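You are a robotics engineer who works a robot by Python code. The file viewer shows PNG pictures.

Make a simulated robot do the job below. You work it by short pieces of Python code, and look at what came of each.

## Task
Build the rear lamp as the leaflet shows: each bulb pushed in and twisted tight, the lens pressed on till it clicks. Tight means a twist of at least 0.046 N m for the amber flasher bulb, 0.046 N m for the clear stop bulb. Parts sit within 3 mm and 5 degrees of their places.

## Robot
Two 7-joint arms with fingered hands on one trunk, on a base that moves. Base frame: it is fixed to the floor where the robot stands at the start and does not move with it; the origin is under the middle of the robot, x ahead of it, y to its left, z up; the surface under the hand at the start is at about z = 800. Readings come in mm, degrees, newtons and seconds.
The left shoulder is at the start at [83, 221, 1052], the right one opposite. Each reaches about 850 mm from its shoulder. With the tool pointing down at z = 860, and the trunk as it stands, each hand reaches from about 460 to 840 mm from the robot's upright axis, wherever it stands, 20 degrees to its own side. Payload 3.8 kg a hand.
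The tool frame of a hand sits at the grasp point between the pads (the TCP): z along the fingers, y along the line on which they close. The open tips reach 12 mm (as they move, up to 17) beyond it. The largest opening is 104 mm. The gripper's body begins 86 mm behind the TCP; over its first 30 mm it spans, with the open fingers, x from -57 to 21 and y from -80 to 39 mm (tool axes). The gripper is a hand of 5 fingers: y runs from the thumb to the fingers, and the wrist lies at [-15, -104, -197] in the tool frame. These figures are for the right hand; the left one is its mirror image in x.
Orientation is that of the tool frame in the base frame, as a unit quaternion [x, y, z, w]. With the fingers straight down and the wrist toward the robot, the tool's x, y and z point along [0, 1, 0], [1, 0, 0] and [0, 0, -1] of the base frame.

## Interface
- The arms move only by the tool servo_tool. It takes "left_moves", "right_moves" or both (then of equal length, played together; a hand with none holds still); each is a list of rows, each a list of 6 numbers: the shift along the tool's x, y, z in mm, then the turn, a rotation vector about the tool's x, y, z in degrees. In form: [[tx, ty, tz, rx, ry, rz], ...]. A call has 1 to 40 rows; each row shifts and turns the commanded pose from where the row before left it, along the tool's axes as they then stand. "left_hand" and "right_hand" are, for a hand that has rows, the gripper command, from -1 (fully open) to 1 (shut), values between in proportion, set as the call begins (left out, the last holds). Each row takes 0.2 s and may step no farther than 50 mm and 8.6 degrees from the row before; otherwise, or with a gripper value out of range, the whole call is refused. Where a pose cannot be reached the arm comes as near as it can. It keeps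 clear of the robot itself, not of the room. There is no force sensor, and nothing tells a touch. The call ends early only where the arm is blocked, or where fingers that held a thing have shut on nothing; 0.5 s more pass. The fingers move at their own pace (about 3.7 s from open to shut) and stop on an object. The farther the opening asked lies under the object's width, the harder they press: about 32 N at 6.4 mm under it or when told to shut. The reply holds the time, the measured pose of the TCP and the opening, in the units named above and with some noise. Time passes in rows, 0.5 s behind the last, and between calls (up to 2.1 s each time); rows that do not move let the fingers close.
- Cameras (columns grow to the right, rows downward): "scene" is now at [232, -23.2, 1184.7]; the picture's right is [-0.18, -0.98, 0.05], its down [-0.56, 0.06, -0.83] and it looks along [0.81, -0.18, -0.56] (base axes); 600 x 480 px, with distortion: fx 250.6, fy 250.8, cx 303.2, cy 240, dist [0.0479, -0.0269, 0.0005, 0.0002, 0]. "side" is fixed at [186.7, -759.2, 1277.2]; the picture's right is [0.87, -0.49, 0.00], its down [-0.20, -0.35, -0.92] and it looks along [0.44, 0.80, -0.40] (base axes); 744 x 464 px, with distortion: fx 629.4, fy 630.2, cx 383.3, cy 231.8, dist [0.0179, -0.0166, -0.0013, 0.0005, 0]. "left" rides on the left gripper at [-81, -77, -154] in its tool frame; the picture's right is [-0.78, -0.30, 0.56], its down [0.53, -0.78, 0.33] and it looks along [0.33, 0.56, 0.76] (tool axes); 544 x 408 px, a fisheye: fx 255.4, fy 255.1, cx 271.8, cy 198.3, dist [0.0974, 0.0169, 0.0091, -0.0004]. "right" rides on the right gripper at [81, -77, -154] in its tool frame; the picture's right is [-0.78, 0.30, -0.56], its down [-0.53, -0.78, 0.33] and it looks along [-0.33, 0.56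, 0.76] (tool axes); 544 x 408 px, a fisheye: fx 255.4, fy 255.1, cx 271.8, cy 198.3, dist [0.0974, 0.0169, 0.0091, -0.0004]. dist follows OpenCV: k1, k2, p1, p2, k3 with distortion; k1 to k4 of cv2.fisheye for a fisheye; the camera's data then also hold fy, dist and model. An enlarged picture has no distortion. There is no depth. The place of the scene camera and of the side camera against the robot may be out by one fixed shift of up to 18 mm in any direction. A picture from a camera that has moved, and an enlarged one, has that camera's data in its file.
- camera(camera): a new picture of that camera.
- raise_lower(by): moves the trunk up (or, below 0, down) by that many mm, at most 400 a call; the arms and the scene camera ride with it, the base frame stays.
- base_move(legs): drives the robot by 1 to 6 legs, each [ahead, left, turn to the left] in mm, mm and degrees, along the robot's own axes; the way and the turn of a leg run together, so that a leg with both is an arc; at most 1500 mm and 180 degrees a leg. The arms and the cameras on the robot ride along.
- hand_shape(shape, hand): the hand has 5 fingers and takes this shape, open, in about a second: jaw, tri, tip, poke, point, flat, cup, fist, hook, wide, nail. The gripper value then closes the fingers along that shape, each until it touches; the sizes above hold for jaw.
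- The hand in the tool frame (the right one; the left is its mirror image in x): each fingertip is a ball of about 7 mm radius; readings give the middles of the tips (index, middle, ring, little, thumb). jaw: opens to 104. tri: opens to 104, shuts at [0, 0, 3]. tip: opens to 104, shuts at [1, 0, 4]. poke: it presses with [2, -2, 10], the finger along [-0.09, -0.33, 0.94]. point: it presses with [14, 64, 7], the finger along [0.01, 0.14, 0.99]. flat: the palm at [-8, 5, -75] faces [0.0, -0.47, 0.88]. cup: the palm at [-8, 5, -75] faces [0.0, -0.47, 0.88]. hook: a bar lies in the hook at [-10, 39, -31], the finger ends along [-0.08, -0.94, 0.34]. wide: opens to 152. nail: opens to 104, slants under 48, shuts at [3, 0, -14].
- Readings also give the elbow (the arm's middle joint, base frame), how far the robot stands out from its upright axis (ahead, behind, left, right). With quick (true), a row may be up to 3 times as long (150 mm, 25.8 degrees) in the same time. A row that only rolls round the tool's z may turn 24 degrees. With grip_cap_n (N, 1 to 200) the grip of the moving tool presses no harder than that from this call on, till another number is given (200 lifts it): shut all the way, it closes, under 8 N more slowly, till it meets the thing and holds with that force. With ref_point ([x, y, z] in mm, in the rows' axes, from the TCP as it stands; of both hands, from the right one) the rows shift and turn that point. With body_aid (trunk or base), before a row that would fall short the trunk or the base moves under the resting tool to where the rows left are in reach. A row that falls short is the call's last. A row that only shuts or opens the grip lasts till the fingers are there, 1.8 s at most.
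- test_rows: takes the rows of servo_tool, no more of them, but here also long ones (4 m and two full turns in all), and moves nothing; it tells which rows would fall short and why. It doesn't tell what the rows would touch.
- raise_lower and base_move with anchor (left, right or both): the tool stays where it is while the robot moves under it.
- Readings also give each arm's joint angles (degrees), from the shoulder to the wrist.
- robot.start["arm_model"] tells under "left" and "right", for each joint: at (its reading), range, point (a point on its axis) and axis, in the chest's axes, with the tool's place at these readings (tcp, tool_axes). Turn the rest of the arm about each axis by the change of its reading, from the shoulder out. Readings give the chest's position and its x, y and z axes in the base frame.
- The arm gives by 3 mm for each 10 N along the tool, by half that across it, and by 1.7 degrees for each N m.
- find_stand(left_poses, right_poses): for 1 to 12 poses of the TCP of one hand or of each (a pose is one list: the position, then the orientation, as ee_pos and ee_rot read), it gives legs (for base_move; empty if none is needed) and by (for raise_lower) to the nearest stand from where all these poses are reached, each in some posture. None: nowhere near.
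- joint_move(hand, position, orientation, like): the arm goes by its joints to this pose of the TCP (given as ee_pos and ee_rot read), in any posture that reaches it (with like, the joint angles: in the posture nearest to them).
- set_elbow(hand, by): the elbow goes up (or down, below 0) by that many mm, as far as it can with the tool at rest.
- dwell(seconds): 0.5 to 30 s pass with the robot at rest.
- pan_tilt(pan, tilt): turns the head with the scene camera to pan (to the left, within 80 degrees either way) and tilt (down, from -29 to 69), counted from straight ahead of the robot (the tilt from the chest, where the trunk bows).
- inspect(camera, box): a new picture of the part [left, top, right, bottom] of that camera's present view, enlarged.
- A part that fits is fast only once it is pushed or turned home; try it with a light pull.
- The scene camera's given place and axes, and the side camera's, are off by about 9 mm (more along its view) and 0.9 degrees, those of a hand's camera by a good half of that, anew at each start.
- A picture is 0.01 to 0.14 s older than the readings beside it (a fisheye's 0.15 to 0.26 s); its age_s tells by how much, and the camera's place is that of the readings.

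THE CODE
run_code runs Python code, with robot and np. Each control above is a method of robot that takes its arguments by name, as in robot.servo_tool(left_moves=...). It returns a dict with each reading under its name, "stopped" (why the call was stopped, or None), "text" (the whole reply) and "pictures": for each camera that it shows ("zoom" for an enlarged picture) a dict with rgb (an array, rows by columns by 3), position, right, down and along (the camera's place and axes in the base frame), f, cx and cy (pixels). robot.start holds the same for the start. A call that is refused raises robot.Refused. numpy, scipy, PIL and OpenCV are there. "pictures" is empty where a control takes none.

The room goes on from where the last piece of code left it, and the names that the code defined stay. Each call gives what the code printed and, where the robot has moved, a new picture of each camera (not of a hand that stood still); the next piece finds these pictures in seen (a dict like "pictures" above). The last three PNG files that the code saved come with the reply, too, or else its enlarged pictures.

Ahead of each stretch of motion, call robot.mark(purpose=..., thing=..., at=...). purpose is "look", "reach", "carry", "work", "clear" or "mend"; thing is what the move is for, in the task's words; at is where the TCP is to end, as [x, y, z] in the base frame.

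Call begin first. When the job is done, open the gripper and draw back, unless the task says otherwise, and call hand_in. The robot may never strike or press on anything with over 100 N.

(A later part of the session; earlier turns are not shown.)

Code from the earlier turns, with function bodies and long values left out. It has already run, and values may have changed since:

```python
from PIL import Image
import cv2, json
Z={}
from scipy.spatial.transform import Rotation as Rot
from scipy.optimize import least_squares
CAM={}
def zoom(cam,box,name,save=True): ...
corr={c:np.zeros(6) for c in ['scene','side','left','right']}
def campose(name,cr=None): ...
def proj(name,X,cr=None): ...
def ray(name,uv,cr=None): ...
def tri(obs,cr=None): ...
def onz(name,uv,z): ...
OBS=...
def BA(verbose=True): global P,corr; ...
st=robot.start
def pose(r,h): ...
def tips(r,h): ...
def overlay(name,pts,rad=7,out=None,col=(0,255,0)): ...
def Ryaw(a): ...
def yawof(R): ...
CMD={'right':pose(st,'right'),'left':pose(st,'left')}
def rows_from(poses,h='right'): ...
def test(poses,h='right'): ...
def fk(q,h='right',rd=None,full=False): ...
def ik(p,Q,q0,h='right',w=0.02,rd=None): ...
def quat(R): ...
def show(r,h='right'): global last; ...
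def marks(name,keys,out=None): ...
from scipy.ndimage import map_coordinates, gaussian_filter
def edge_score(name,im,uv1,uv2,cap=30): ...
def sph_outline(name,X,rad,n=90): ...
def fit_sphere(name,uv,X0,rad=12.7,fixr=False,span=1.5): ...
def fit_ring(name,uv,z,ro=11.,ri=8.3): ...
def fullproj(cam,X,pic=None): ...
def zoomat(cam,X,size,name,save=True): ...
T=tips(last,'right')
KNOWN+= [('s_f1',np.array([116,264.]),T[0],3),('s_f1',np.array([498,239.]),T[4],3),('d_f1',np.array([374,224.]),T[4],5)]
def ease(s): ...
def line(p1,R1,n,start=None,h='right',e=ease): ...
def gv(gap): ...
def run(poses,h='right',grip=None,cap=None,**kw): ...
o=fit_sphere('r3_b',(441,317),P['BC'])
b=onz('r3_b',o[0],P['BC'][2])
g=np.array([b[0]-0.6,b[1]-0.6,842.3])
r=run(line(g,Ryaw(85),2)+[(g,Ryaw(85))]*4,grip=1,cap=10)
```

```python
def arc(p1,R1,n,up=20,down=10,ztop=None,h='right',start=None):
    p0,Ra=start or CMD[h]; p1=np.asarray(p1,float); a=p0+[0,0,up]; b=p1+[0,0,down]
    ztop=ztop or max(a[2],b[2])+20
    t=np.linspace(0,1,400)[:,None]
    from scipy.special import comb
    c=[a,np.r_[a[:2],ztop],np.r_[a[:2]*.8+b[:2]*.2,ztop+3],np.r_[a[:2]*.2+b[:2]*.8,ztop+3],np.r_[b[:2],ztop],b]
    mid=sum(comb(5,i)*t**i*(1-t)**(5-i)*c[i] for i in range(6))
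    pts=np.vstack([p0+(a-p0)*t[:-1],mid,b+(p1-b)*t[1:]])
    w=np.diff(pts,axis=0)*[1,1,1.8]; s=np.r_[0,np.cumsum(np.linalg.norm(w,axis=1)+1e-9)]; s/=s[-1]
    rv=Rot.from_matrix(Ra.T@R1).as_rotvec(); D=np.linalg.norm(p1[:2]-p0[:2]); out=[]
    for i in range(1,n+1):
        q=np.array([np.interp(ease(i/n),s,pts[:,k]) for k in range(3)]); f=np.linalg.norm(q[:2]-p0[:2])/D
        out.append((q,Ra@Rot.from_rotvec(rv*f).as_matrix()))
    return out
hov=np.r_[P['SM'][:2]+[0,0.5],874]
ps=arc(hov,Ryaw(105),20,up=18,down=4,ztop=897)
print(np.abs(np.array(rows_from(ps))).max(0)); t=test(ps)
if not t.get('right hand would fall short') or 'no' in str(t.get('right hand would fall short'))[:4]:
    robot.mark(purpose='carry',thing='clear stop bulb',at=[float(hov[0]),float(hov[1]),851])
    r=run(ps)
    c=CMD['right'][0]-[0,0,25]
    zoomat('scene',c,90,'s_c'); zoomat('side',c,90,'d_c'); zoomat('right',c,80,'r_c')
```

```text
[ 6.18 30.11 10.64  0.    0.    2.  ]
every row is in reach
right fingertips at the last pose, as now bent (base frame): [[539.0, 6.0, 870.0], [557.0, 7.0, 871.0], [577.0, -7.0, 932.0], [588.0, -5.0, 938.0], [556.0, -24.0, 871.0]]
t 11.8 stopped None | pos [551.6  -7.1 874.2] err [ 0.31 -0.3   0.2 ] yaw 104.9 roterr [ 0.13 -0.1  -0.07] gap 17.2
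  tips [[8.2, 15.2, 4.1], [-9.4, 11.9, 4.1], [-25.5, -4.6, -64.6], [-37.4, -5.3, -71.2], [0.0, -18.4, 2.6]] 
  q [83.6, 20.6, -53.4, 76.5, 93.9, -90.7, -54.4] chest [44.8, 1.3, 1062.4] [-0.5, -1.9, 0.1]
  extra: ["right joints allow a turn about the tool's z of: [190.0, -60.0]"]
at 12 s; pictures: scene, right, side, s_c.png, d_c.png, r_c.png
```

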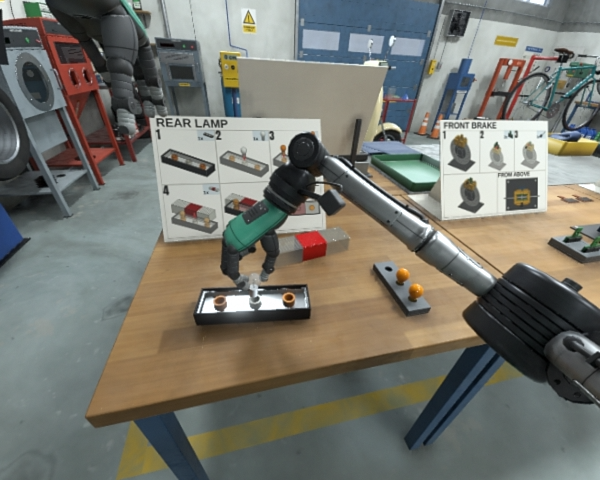

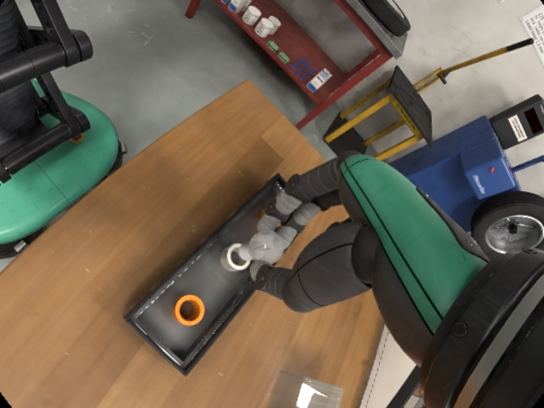

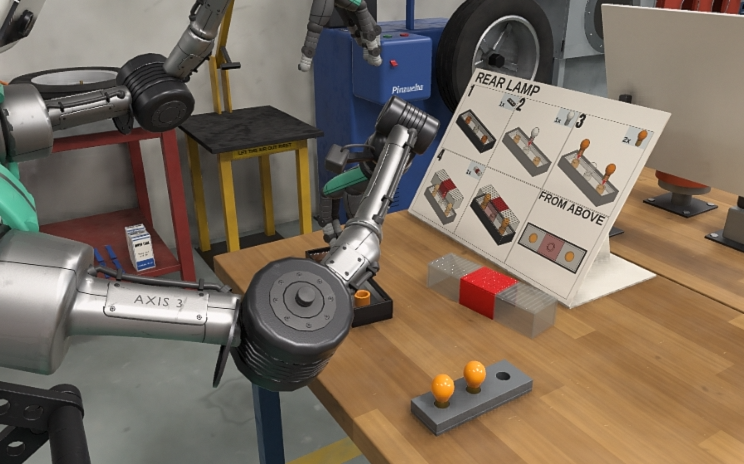

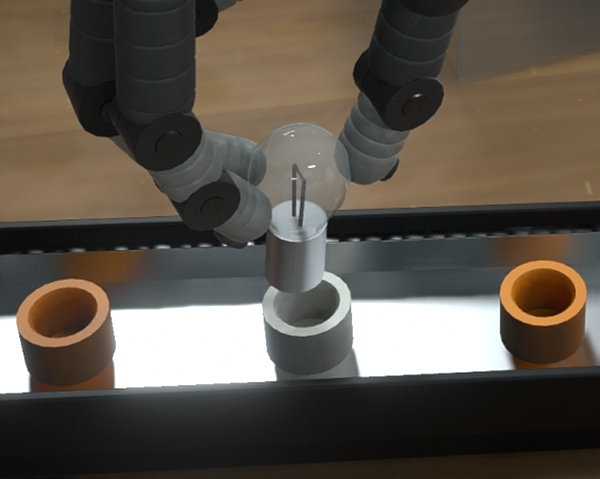

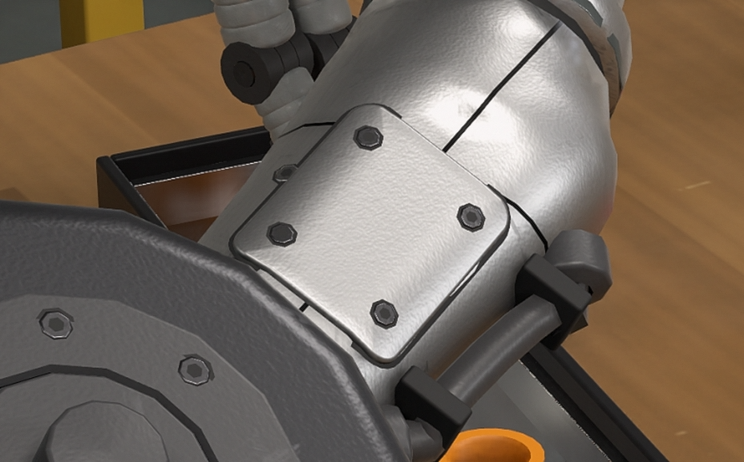

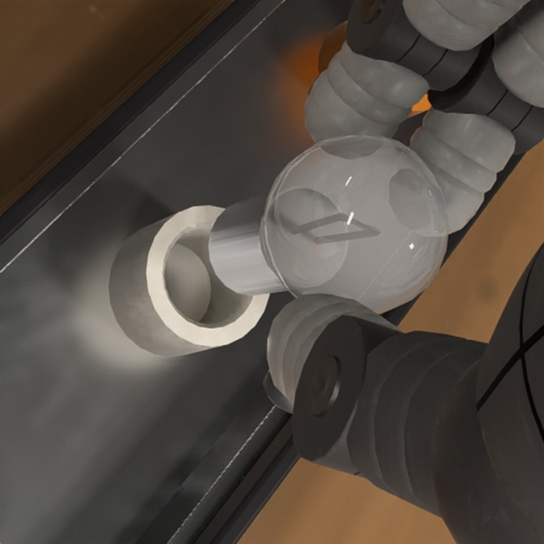

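```python
zoomat('left',c,90,'l_c')
DPX={}
def local_fix(name,obs):
    # shift the principal point so that known places fall on their measured pixels
    d=np.mean([np.array(uv)-proj(name,X) for X,uv in obs],0); Z[name]=dict(Z[name]); Z[name]['cx']+=d[0]; Z[name]['cy']+=d[1]; print(name,'shift',d)
for n,k,uv in (('s_c','SL',(63,311)),('s_c','SM',(307,302)),('s_c','SR',(543,293)),('r_c','SM',(208,276))):
    o=fit_ring(n,uv,P[k][2],11.6,8.5); print(n,k,o,proj(n,P[k]),onz(n,o[0],P[k][2])-P[k])
gs=fit_sphere('s_c',(299,173),CMD['right'][0],12.5,True); gr=fit_sphere('r_c',(354,224),CMD['right'][0],12.5,True); print(gs,gr)
G=tri({'s_c':gs[0],'r_c':gr[0]}); print(G,proj('s_c',G),proj('r_c',G))
def big(name,box,s=3,out=None):
    im=Image.fromarray(Z[name]['rgb']).crop(box); im.resize((im.width*s,im.height*s),Image.BICUBIC).save((out or name+'_big')+'.png')
big('s_c',(200,110,420,350)); big('r_c',(130,120,460,360))
```

```text
s_c SL ((np.float64(62.3), np.float64(311.8)), np.float64(11.545588775268683), np.float64(8.599337199086092)) [ 62.67 310.87] [-0.31  0.07  0.  ]
s_c SM ((np.float64(306.3), np.float64(301.7)), np.float64(11.54292407917933), np.float64(8.570394578814115)) [306.1  300.78] [-0.33 -0.04  0.  ]
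s_c SR ((np.float64(542.9), np.float64(291.9)), np.float64(11.538900117829845), np.float64(8.567298672115268)) [542.51 291.05] [-0.31 -0.06  0.  ]
r_c SM ((np.float64(210.0), np.float64(274.2)), np.float64(11.52522455823401), np.float64(8.624193645562261)) [206.58 281.87] [-0.32  1.39  0.  ]
((np.float64(298.9), np.float64(172.8)), 12.5, np.float64(1.1285421951359222)) ((np.float64(357.6), np.float64(223.1)), 12.5, np.float64(1.3008041177820266))
[549.38  -8.09 874.26] [297.61 171.48] [354.35 223.84]
at 12 s; pictures: l_c.png, s_c_big.png, r_c_big.png
```

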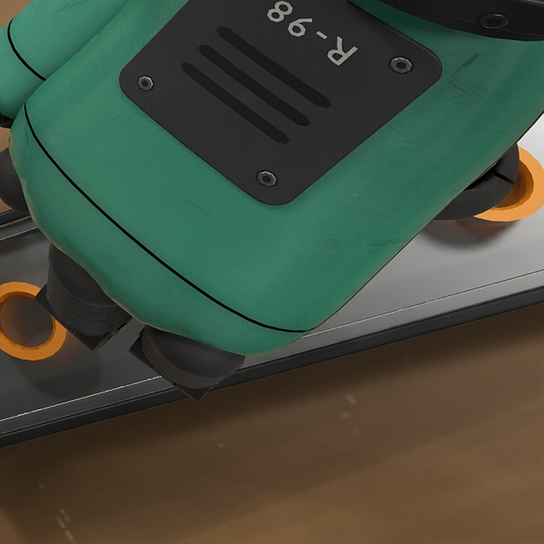

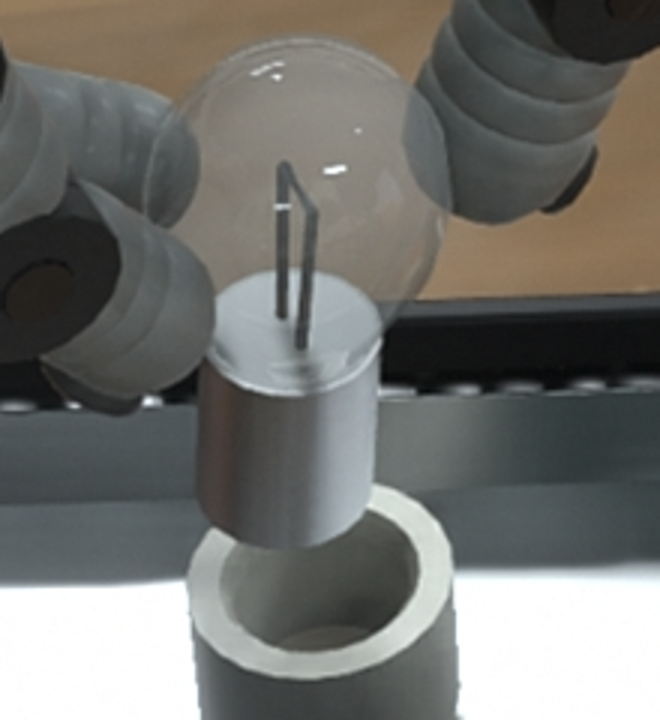

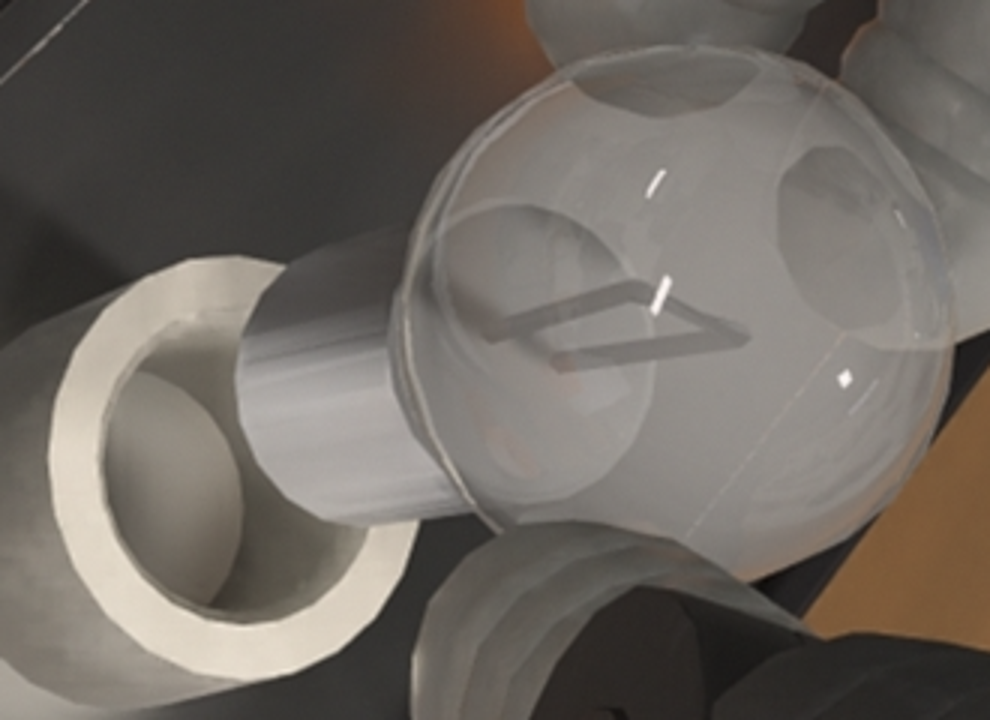

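```python
local_fix('s_c',[(P['SM'],(306.3,301.7))]); local_fix('r_c',[(P['SM'],(210.0,274.2))])
S3=lambda L:[((u+.5)/3-.5+200,(v+.5)/3-.5+110) for u,v in L]; R3=lambda L:[((u+.5)/3-.5+130,(v+.5)/3-.5+120) for u,v in L]
def circ_res(name,uvs,c,ax,rad):
    out=[]
    for uv in uvs:
        C,d=ray(name,uv); X=C+d*((c-C)@ax)/(d@ax); out.append(np.linalg.norm(X-c)-rad)
    return out
bot={'s_c':S3([(197,490),(210,520),(240,540),(280,549),(320,543),(350,525),(370,495)]),'r_c':R3([(290,267),(255,305),(237,370),(250,440),(285,490),(330,519),(370,526)])}
top={'s_c':S3([(215,360),(250,388),(290,396),(330,390),(365,368),(381,335),(270,272),(330,275)]),'r_c':R3([(520,204),(590,228),(640,290),(653,370),(630,450),(570,495),(470,212)])}
def res(x):
    G=x[:3]; ax=np.r_[x[3:5],1]; ax/=np.linalg.norm(ax); r=[]
    for n,g in (('s_c',gs),('r_c',gr)):
        r+=list((proj(n,G)-g[0])/5); r+=circ_res(n,bot[n],G-ax*x[5],ax,x[7]); r+=circ_res(n,top[n],G-ax*x[6],ax,x[7])
    return r
s=least_squares(res,np.r_[G,0,0,34,15,7.5]); print(s.x,np.degrees(s.x[3:5]),np.abs(s.fun).max())
ax=np.r_[s.x[3:5],1];ax/=np.linalg.norm(ax); G=s.x[:3]; print('bottom',G-ax*s.x[5],'socket',P['SM'])
fs=S3([(282,316),(301,347),(284,163),(314,213)]); fr=R3([(557,366),(487,333),(745,337),(638,287)])
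F=np.array([tri({'s_c':a,'r_c':b}) for a,b in zip(fs,fr)]); print(F,F-G, np.degrees(np.arctan2(*(F[2]-F[3])[[1,0]])))
print(tips(last,'right')[[0,1,4]]-G)
```

```text
s_c shift [0.2  0.92]
r_c shift [ 3.42 -7.67]
[550.31  -8.49 873.37  -0.01  -0.1   34.74  16.46   7.35] [-0.38 -5.83] 0.30303331851305426
bottom [550.54  -4.97 838.81] socket [551.29  -7.3  826.21]
[[552.46  -6.02 856.91]
 [548.47  -7.52 857.03]
 [553.35  -7.23 873.56]
 [547.64  -9.37 873.22]] [[  2.15   2.46 -16.46]
 [ -1.84   0.97 -16.34]
 [  3.04   1.26   0.18]
 [ -2.66  -0.89  -0.15]] 20.590899458111533
[[-10.54  13.97  -3.27]
 [  7.32  15.31  -3.23]
 [  6.04 -16.39  -1.8 ]]
at 12 s; pictures: none, as the robot has not moved
```

```python
fl=R3([(150,372),(195,395),(230,445),(243,510),(235,570),(215,605)])
s2=least_squares(lambda x:circ_res('r_c',fl,np.r_[P['SM'][:2],x[0]],np.array([0,0,1.]),x[1]),[812,7.8]); print('floor',s2.x,s2.fun)
def upright(ax):
    v=np.cross(ax,[0,0,1.]); return Rot.from_rotvec(v/np.linalg.norm(v)*np.arcsin(np.linalg.norm(v))).as_matrix()
foot=G-ax*34.7; U=upright(ax); p0,Ra=CMD['right']
p1=np.r_[P['SM'][:2],828.0]+U@(p0-foot); print(p1)
r=run(line(p1,U@Ra,5))
c=np.r_[P['SM'][:2],845]
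zoomat('scene',c,80,'s_c'); zoomat('right',c,70,'r_c')
def draw_bulb(name,foot,ax,sock=None,out=None,s=2):
    im=cv2.resize(Z[name]['rgb'],None,fx=s,fy=s,interpolation=cv2.INTER_CUBIC); t=np.linspace(0,2*np.pi,48)[:,None]
    a=np.cross(ax,[0,1,0.]);a/=np.linalg.norm(a);b=np.cross(ax,a); u=np.cos(t)*a+np.sin(t)*b; u0=np.c_[np.cos(t),np.sin(t),0*t]
    L=[foot+7.4*u,foot+18.3*ax+7.4*u,sph_outline(name,foot+34.7*ax,12.5,48)[0]]
    if sock is not None: L+=[sock+11.55*u0]
    for X in L:
        for q in proj(name,X): cv2.circle(im,tuple(np.round(((q+.5)*s-.5)*16).astype(int).tolist()),16,(0,255,0),-1,cv2.LINE_AA,4)
    Image.fromarray(im).save((out or name)+'.png')
zz=np.array([0,0,1.])
for n in('s_c','r_c'):
    o=fit_ring(n,proj(n,P['SM']+([-.3,1.4,0] if n=='r_c' else [-.3,0,0])),P['SM'][2],11.55,8.55); local_fix(n,[(P['SM'],o[0])]); draw_bulb(n,np.r_[P['SM'][:2],828.0],zz,P['SM'])
```

```text
floor [810.26   8.34] [-0.24  0.01 -0.01 -0.06  0.16  0.14]
[552.27  -5.57 863.15]
t 13.1 stopped None | pos [552.4  -6.1 862.4] err [ 0.13 -0.53 -0.75] yaw 105.2 roterr [ 0.24 -0.18  0.08] gap 17.2
  tips [[8.2, 15.2, 4.1], [-9.4, 11.9, 4.1], [-25.5, -4.6, -64.6], [-37.4, -5.3, -71.2], [0.0, -18.4, 2.6]] 
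  q [86.0, 18.7, -57.8, 74.1, 92.1, -92.0, -53.4] chest [44.5, 1.3, 1062.9] [-0.5, -1.9, 0.1]
  extra: ["right joints allow a turn about the tool's z of: [220.0, -50.0]"]
s_c shift [0.19 0.46]
r_c shift [ 8.94 -3.49]
at 13 s; pictures: scene, right, side, s_c.png, r_c.png
```

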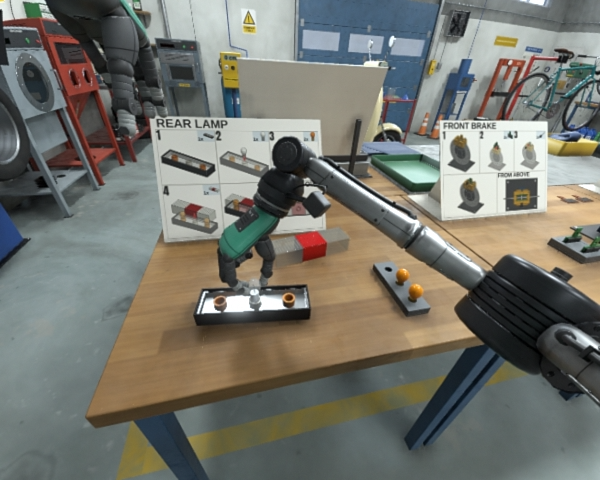

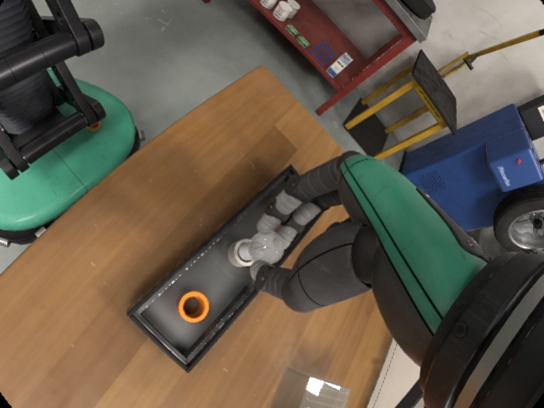

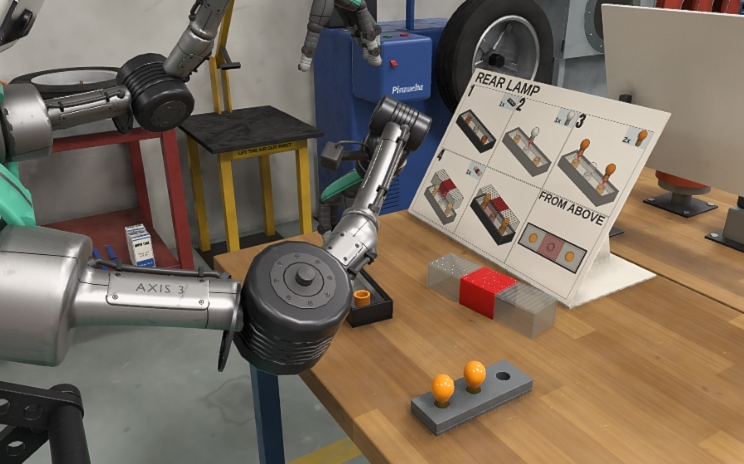

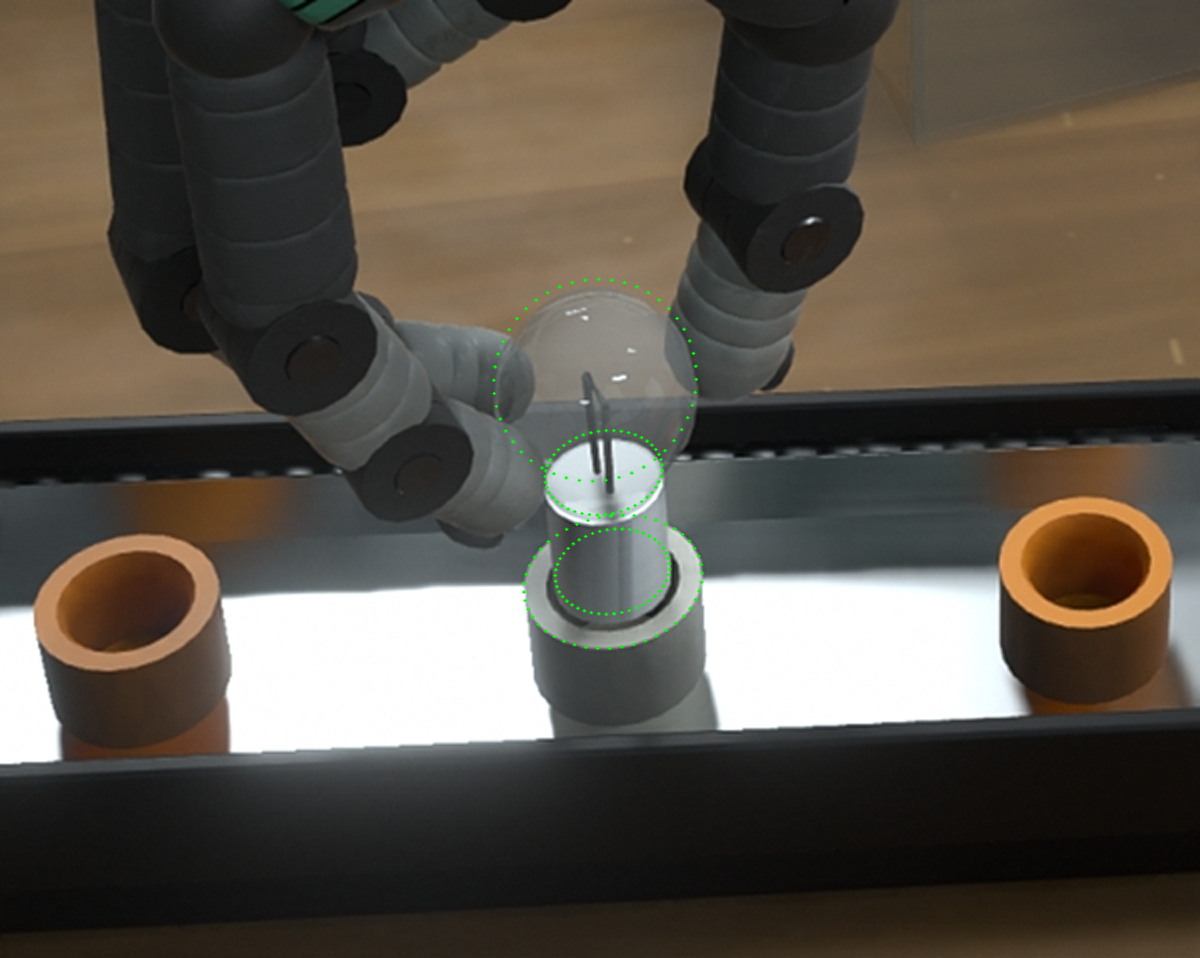

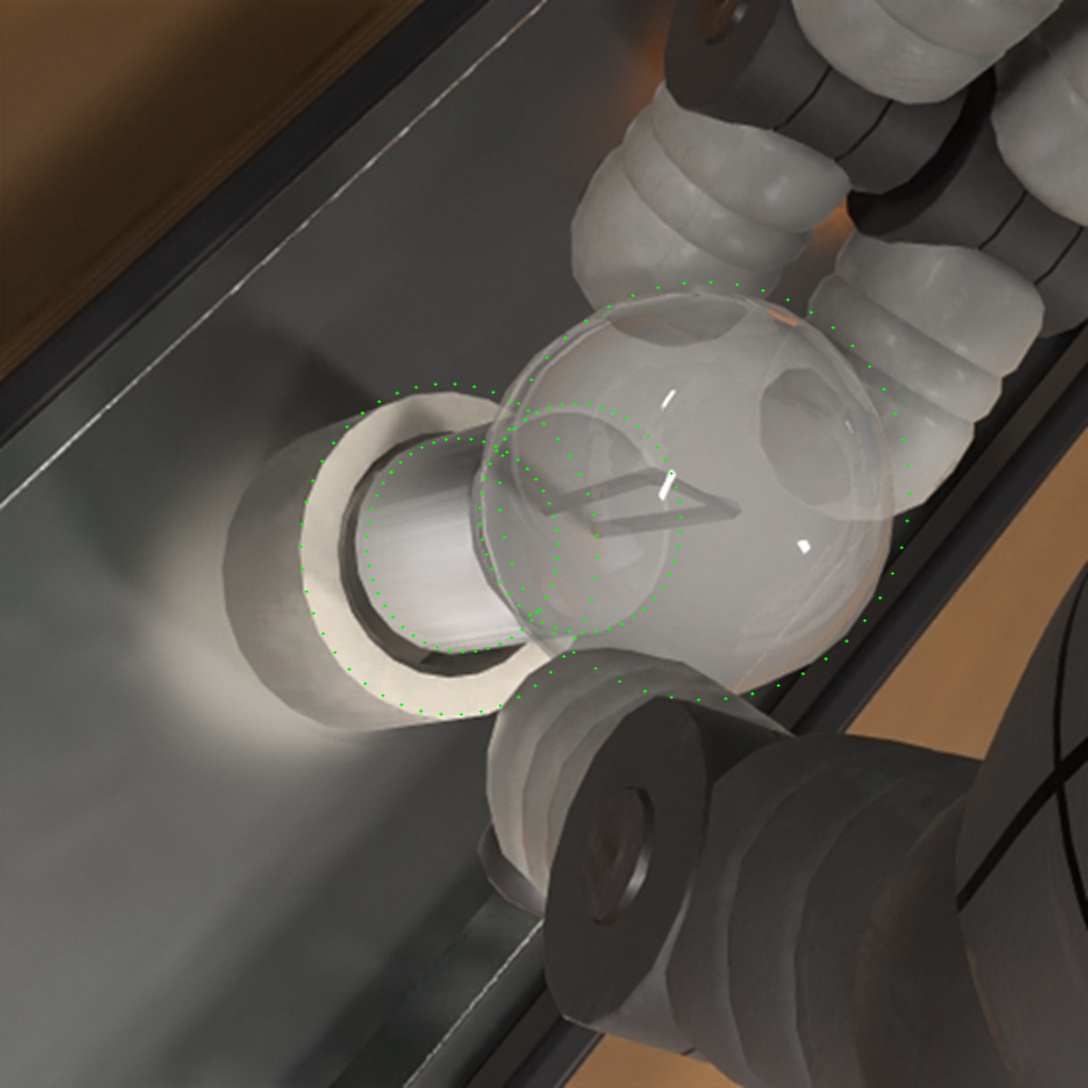

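```python
p0,Ra=CMD['right']; p1=np.r_[p0[:2],845.5]
robot.mark(purpose='work',thing='clear stop bulb',at=p1.tolist())
r=run(line(p1,Ra,6))
def look(S,zf=811,size=(80,70)):
    c=np.r_[P[S][:2],838]
    zoomat('scene',c,size[0],'s_c'); zoomat('right',c,size[1],'r_c')
    for n in('s_c','r_c'): draw_bulb(n,np.r_[P[S][:2],zf],zz,P[S],s=1.5)
look('SM')
```

```text
t 14.5 stopped None | pos [552.5  -4.9 848. ] err [0.23 0.67 2.5 ] yaw 105.3 roterr [ 0.37 -0.28  0.2 ] gap 17.1
  tips [[8.2, 15.2, 4.1], [-9.1, 10.5, 3.5], [-25.5, -4.6, -64.6], [-37.4, -5.3, -71.2], [0.0, -18.4, 2.6]] 
  q [84.5, 18.9, -58.1, 74.3, 91.3, -90.8, -54.3] chest [43.3, -0.1, 1062.5] [-0.5, -1.9, 0.1]
  extra: ["right joints allow a turn about the tool's z of: [230.0, -50.0]"]
at 14 s; pictures: scene, right, side, s_c.png, r_c.png
```

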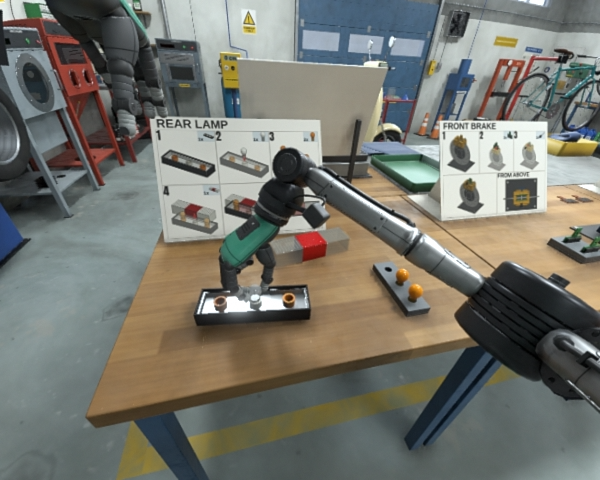

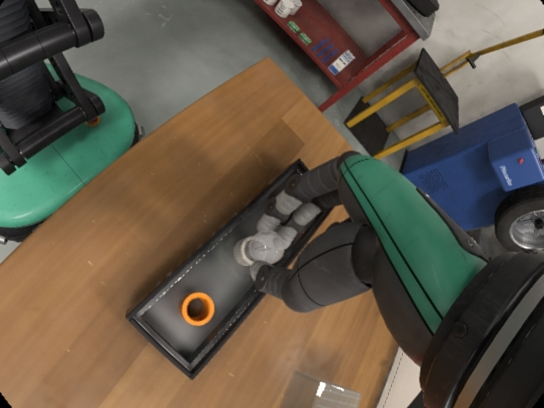

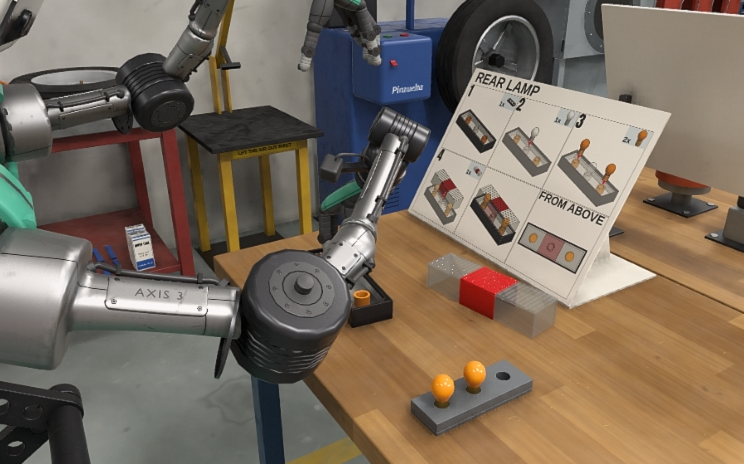

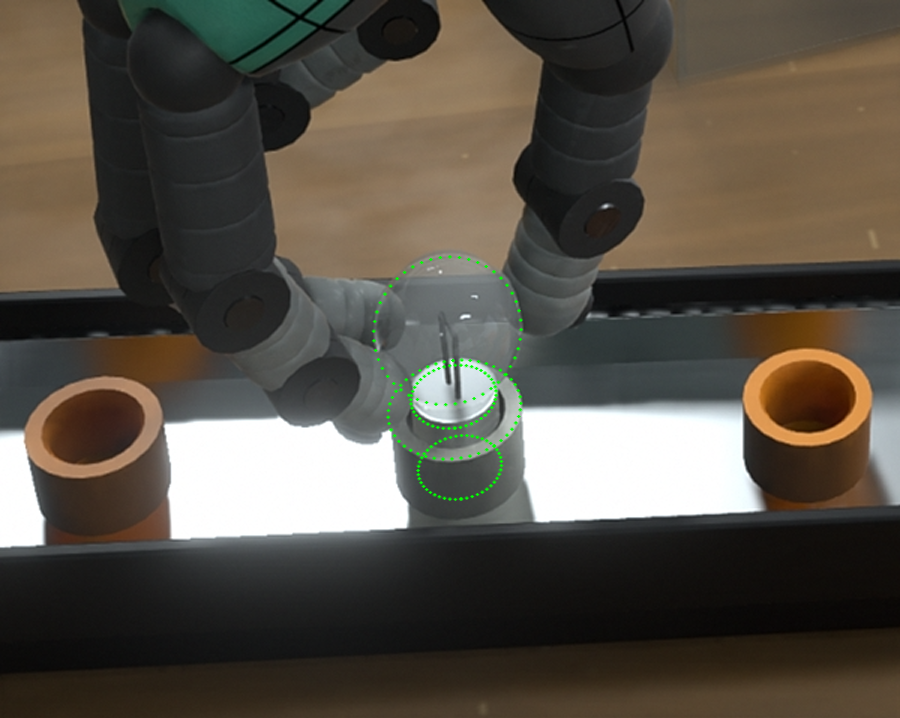

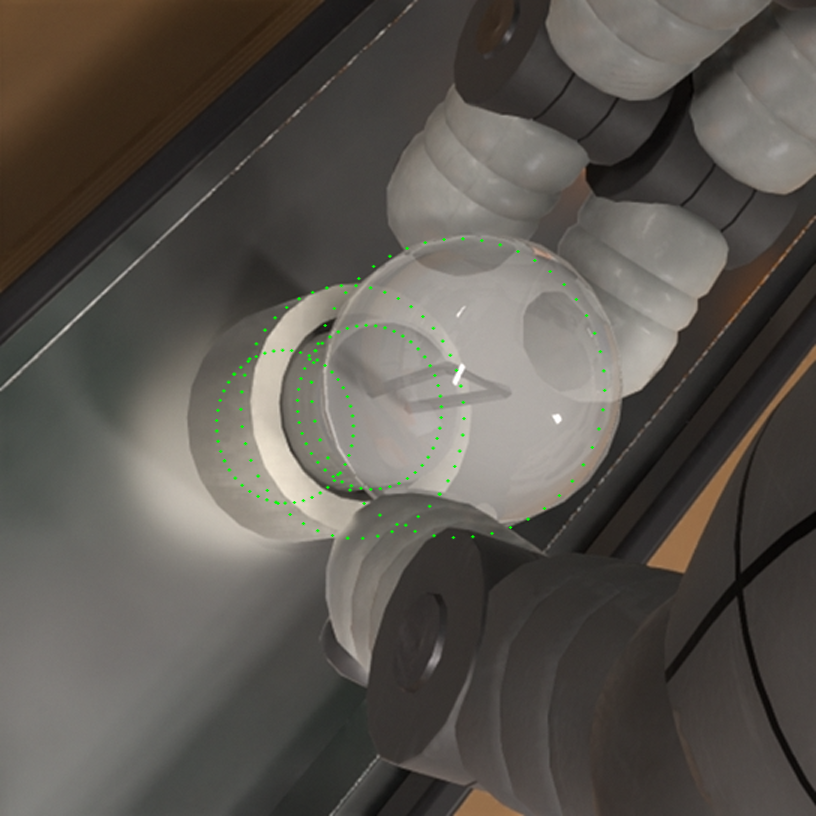

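```python
def fil(name,a,b,z=847.5):
    A,B=onz(name,a,z),onz(name,b,z); print('filament',np.degrees(np.arctan2(*(A-B)[[1,0]])).round(1),np.linalg.norm(A-B).round(1),(A+B)/2)
fil('r_c',(508/1.5,392/1.5),(448/1.5,364/1.5))
def twist(deg,n,c=(0.8,-0.7,2),dz=0,e=None,dxy=(0,0)):
    p0,Ra=CMD['right']; C=p0+Ra@np.array(c,float); out=[]
    v=np.minimum(1,np.minimum(np.arange(1,n+1),np.arange(n,0,-1))/2.); f=np.cumsum(v)/v.sum()
    for s in f:
        Q=Rot.from_euler('z',-deg*s,degrees=True).as_matrix(); out.append((C+Q@(p0-C)+np.r_[dxy,dz]*s,Q@Ra))
    return out
ps=twist(56,8); t=test(twist(130,18))
r=run(ps)
c=np.r_[P['SM'][:2],838]
zoomat('scene',c,160,'s_w'); marks('s_w',['SL','SR','Hfl','Hfr','Hnl','Hnr'])
zoomat('scene',c,80,'s_c'); zoomat('right',c,55,'r_c')
```

```text
filament 20.5 6.2 [551.76  -6.29 847.5 ]
every row is in reach
right fingertips at the last pose, as now bent (base frame): [[569.0, -5.0, 841.0], [558.0, -20.0, 840.0], [542.0, -32.0, 910.0], [537.0, -44.0, 916.0], [536.0, 0.0, 845.0]]
t 16.4 stopped None | pos [552.4  -6.3 848. ] err [-0.5   0.24  2.5 ] yaw 49.2 roterr [-0.07  0.01  0.11] gap 16.5
  tips [[8.2, 15.2, 4.1], [-9.1, 10.5, 3.5], [-25.3, -4.1, -65.0], [-37.4, -5.3, -71.2], [0.9, -18.0, 2.2]] 
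  q [80.4, 29.3, -60.0, 98.1, 66.2, -77.9, 11.1] chest [43.7, -0.2, 1062.0] [-0.5, -1.9, 0.1]
  extra: ["right joints allow a turn about the tool's z of: [160.0, -100.0]"]
s_w SL [102.7 275.7]
s_w SR [494.5 259.5]
s_w Hfl [  0.  205.4]
s_w Hfr [600.7 183. ]
s_w Hnl [-45.7 351.4]
s_w Hnr [622.  319.6]
at 16 s; pictures: scene, right, side, s_w.png, s_c.png, r_c.png
```

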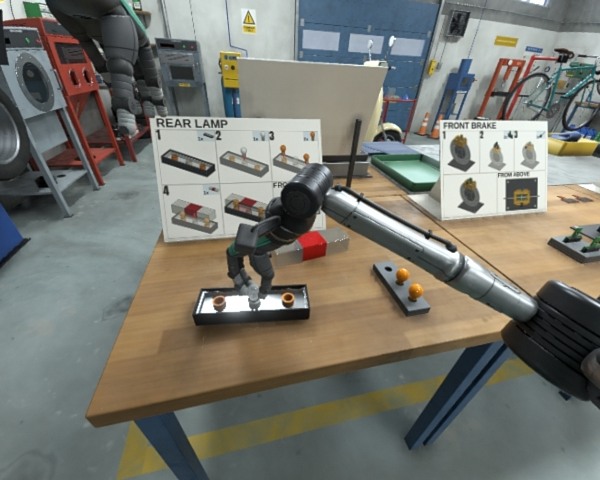

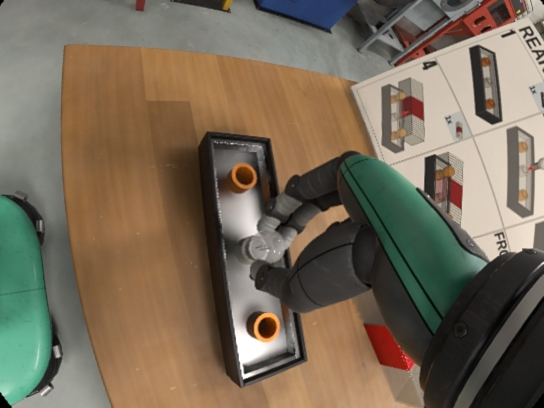

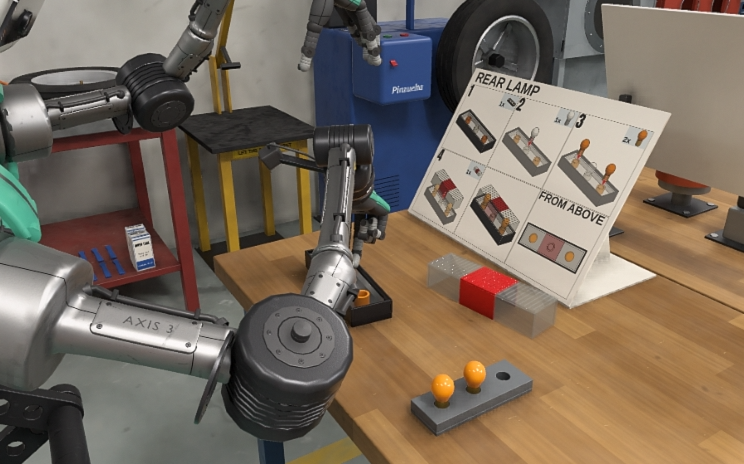

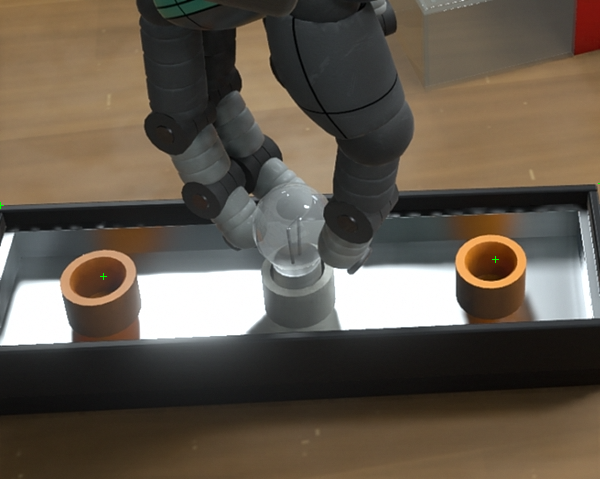

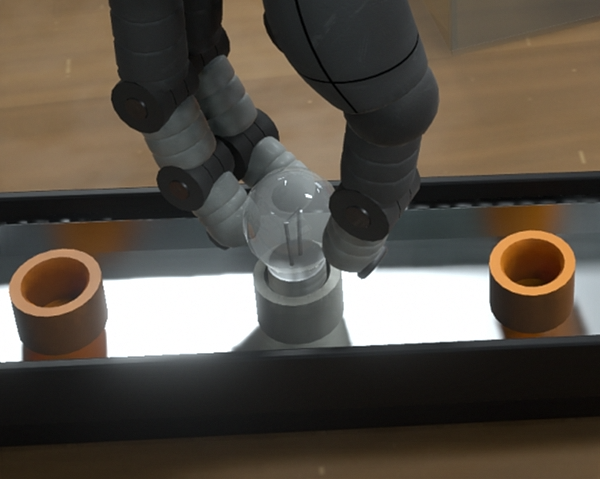

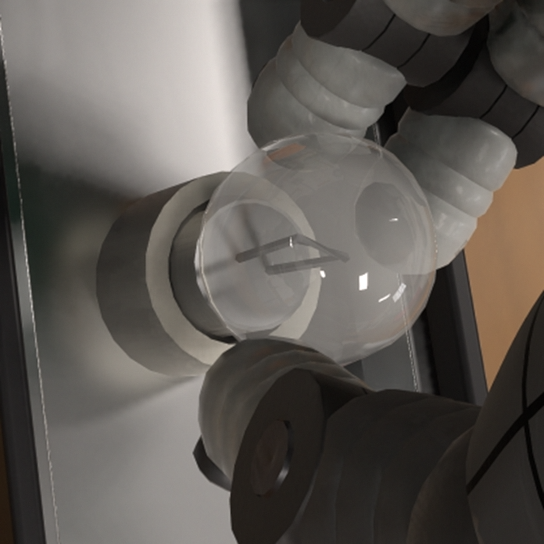

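```python
fil('r_c',(346,259),(298,238))
def housing(cam='scene',keys=('SL','SR'),guess=None,name='hh'):
    out={}
    for k in keys:
        X=(guess or HP)[k]; zoomat(cam,X,60,name,False)
        im=gaussian_filter(Z[name]['rgb'].astype(float),(1.5,1.5,0)); t=np.linspace(0,2*np.pi,60,endpoint=False); u=np.stack([np.cos(t),np.sin(t),0*t],1)
        g=np.arange(-4,4.1,.5)
        d=max(([i,j,0] for i in g for j in g),key=lambda d:sum(edge_score(name,im,proj(name,X+d+(q-.5)*u),proj(name,X+d+(q+.5)*u)) for q in(11.55,8.55)))
        o=fit_ring(name,proj(name,X+d),X[2],11.55,8.55); out[k]=onz(name,o[0],X[2]); print(cam,k,out[k],round(o[1],2),round(o[2],2))
    if len(keys)==2:
        d=out[keys[0]]-out[keys[1]]; print('housing yaw',np.degrees(np.arctan2(-d[0],d[1])).round(2),'mid',(out[keys[0]]+out[keys[1]])/2)
    return out
HP={k:P[k].copy() for k in('SL','SM','SR')}
d=P['SL']-P['SR']; print(np.degrees(np.arctan2(-d[0],d[1])))
housing('scene');housing('right')
```

```text
filament -34.4 6.3 [552.46  -6.87 847.5 ]
-4.927948031610112
scene SL [556.36  56.18 826.13] 11.53 8.61
scene SR [545.56 -67.76 826.28] 11.53 8.55
housing yaw -4.98 mid [550.96  -5.79 826.2 ]
right SL [559.94  55.33 826.13] 11.56 8.65
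right SR [545.39 -68.98 826.28] 11.58 8.67
housing yaw -6.67 mid [552.67  -6.82 826.2 ]
at 16 s; pictures: 094_zoom.png, 096_zoom.png, 098_zoom.png
```

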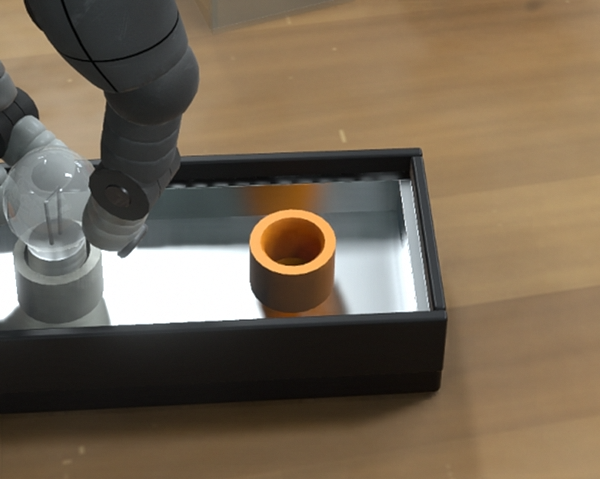

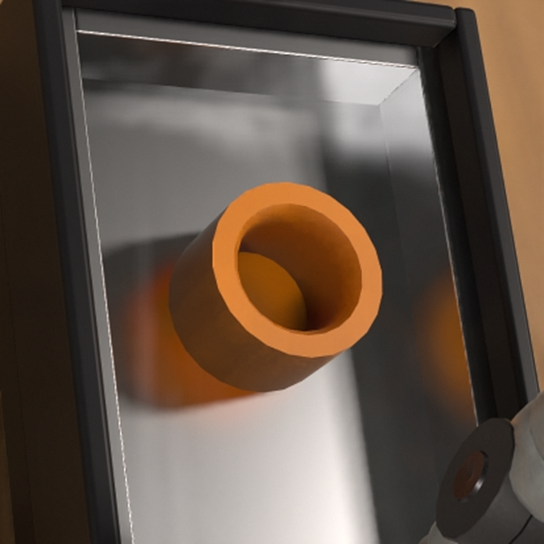

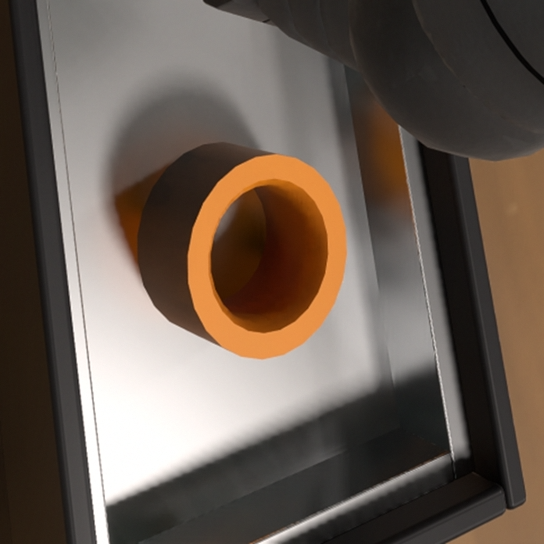

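```python
housing('side',keys=('SR',))
zoomat('scene',P['Rnl'],120,'s_l2'); marks('s_l2',['Rfl','Rfr','Rnr','Rnl'])
zoomat('right',P['Rnl'],120,'r_l2'); marks('r_l2',['Rfl','Rfr','Rnr','Rnl','Rnl0','Rnr0'])
zoomat('side',P['SR'],100,'d_l2'); marks('d_l2',['SR','Hfr','Hnr'])
print(last['chest axes'],st['chest axes'],last['left_ee_pos'])
```

```text
side SR [545.82 -68.12 826.28] 11.47 8.55
s_l2 Rfl [241.3 155.2]
s_l2 Rfr [398.2 123.7]
s_l2 Rnr [467.2 203.4]
s_l2 Rnl [301.6 240.2]
r_l2 Rfl [322.7 111.6]
r_l2 Rfr [424.4 315.3]
r_l2 Rnr [350.4 466.5]
r_l2 Rnl [236.2 235.3]
r_l2 Rnl0 [102.9 214. ]
r_l2 Rnr0 [201.1 415. ]
d_l2 SR [370.5 230.9]
d_l2 Hfr [576.5 272.3]
d_l2 Hnr [307.  331.9]
[[0.9668, 0.0001, -0.2555], [-0.0001, 1.0, 0.0002], [0.2555, -0.0002, 0.9668]] [[0.9667, 0.0, -0.2558], [0.0, 1.0, 0.0001], [0.2558, -0.0001, 0.9667]] [607.5, 111.4, 1116.9]
at 16 s; pictures: s_l2.png, r_l2.png, d_l2.png
```

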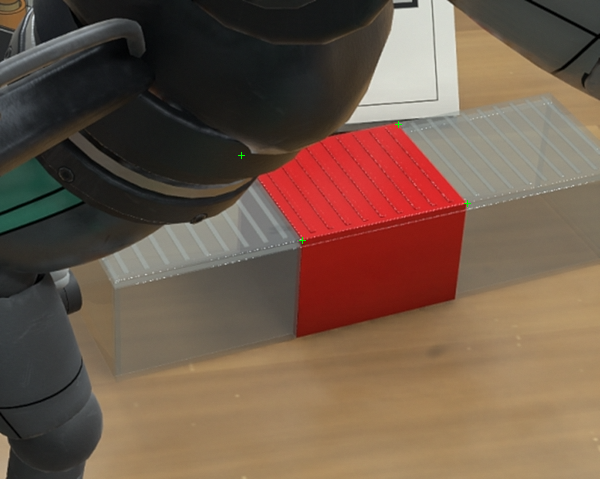

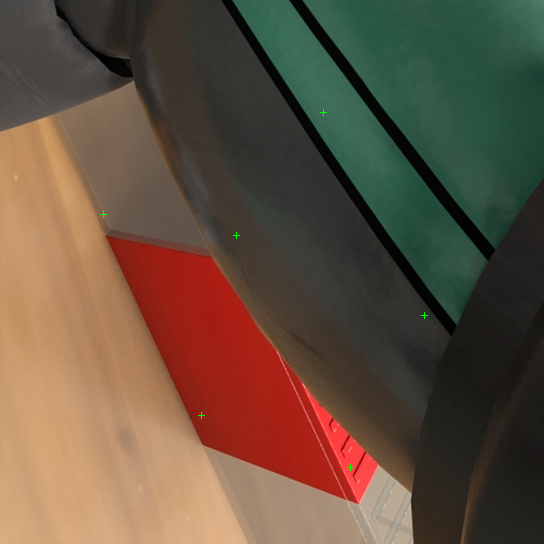

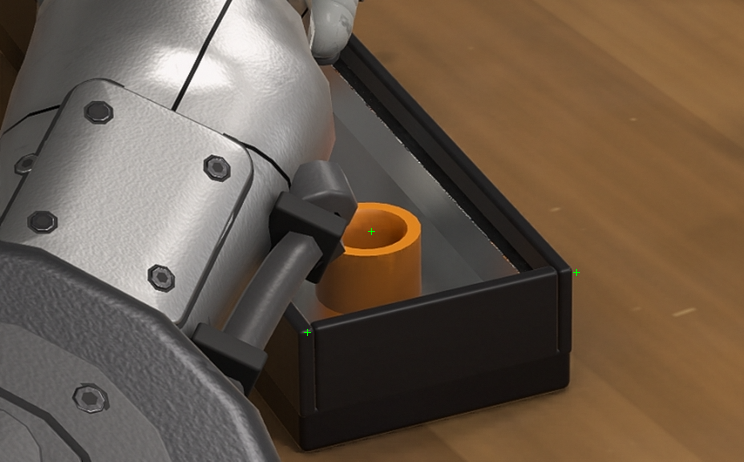

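```python
ps=twist(56,8,dxy=(0,-0.5)); r=run(ps+ps[-1:])
c=np.r_[P['SM'][:2],838]
zoomat('scene',c,160,'s_w'); marks('s_w',['SL','SR'])
zoomat('side',c,120,'d_c'); zoomat('right',c,55,'r_c')
housing('scene')
```

```text
t 18.3 stopped None | pos [552.4  -9.5 846.5] err [-0.04 -1.39  1.  ] yaw -6.9 roterr [-0.28 -0.35  0.02] gap 16.3
  tips [[9.7, 16.1, 4.0], [-8.4, 10.6, 4.4], [-25.3, -4.1, -65.0], [-37.4, -5.3, -71.2], [-2.1, -15.7, 2.3]] 
  q [80.8, 22.5, -64.3, 103.4, 39.6, -100.0, 71.9] chest [44.6, 0.1, 1062.4] [-0.5, -1.9, 0.1]
  extra: ["right joints allow a turn about the tool's z of: [110.0, -160.0]"]
s_w SL [102.8 275.8]
s_w SR [494.9 259.6]
scene SL [561.56  57.09 826.13] 11.53 8.6
scene SR [547.09 -66.44 826.28] 11.53 8.55
housing yaw -6.68 mid [554.32  -4.67 826.2 ]
at 18 s; pictures: scene, right, side, s_w.png, d_c.png, r_c.png
```

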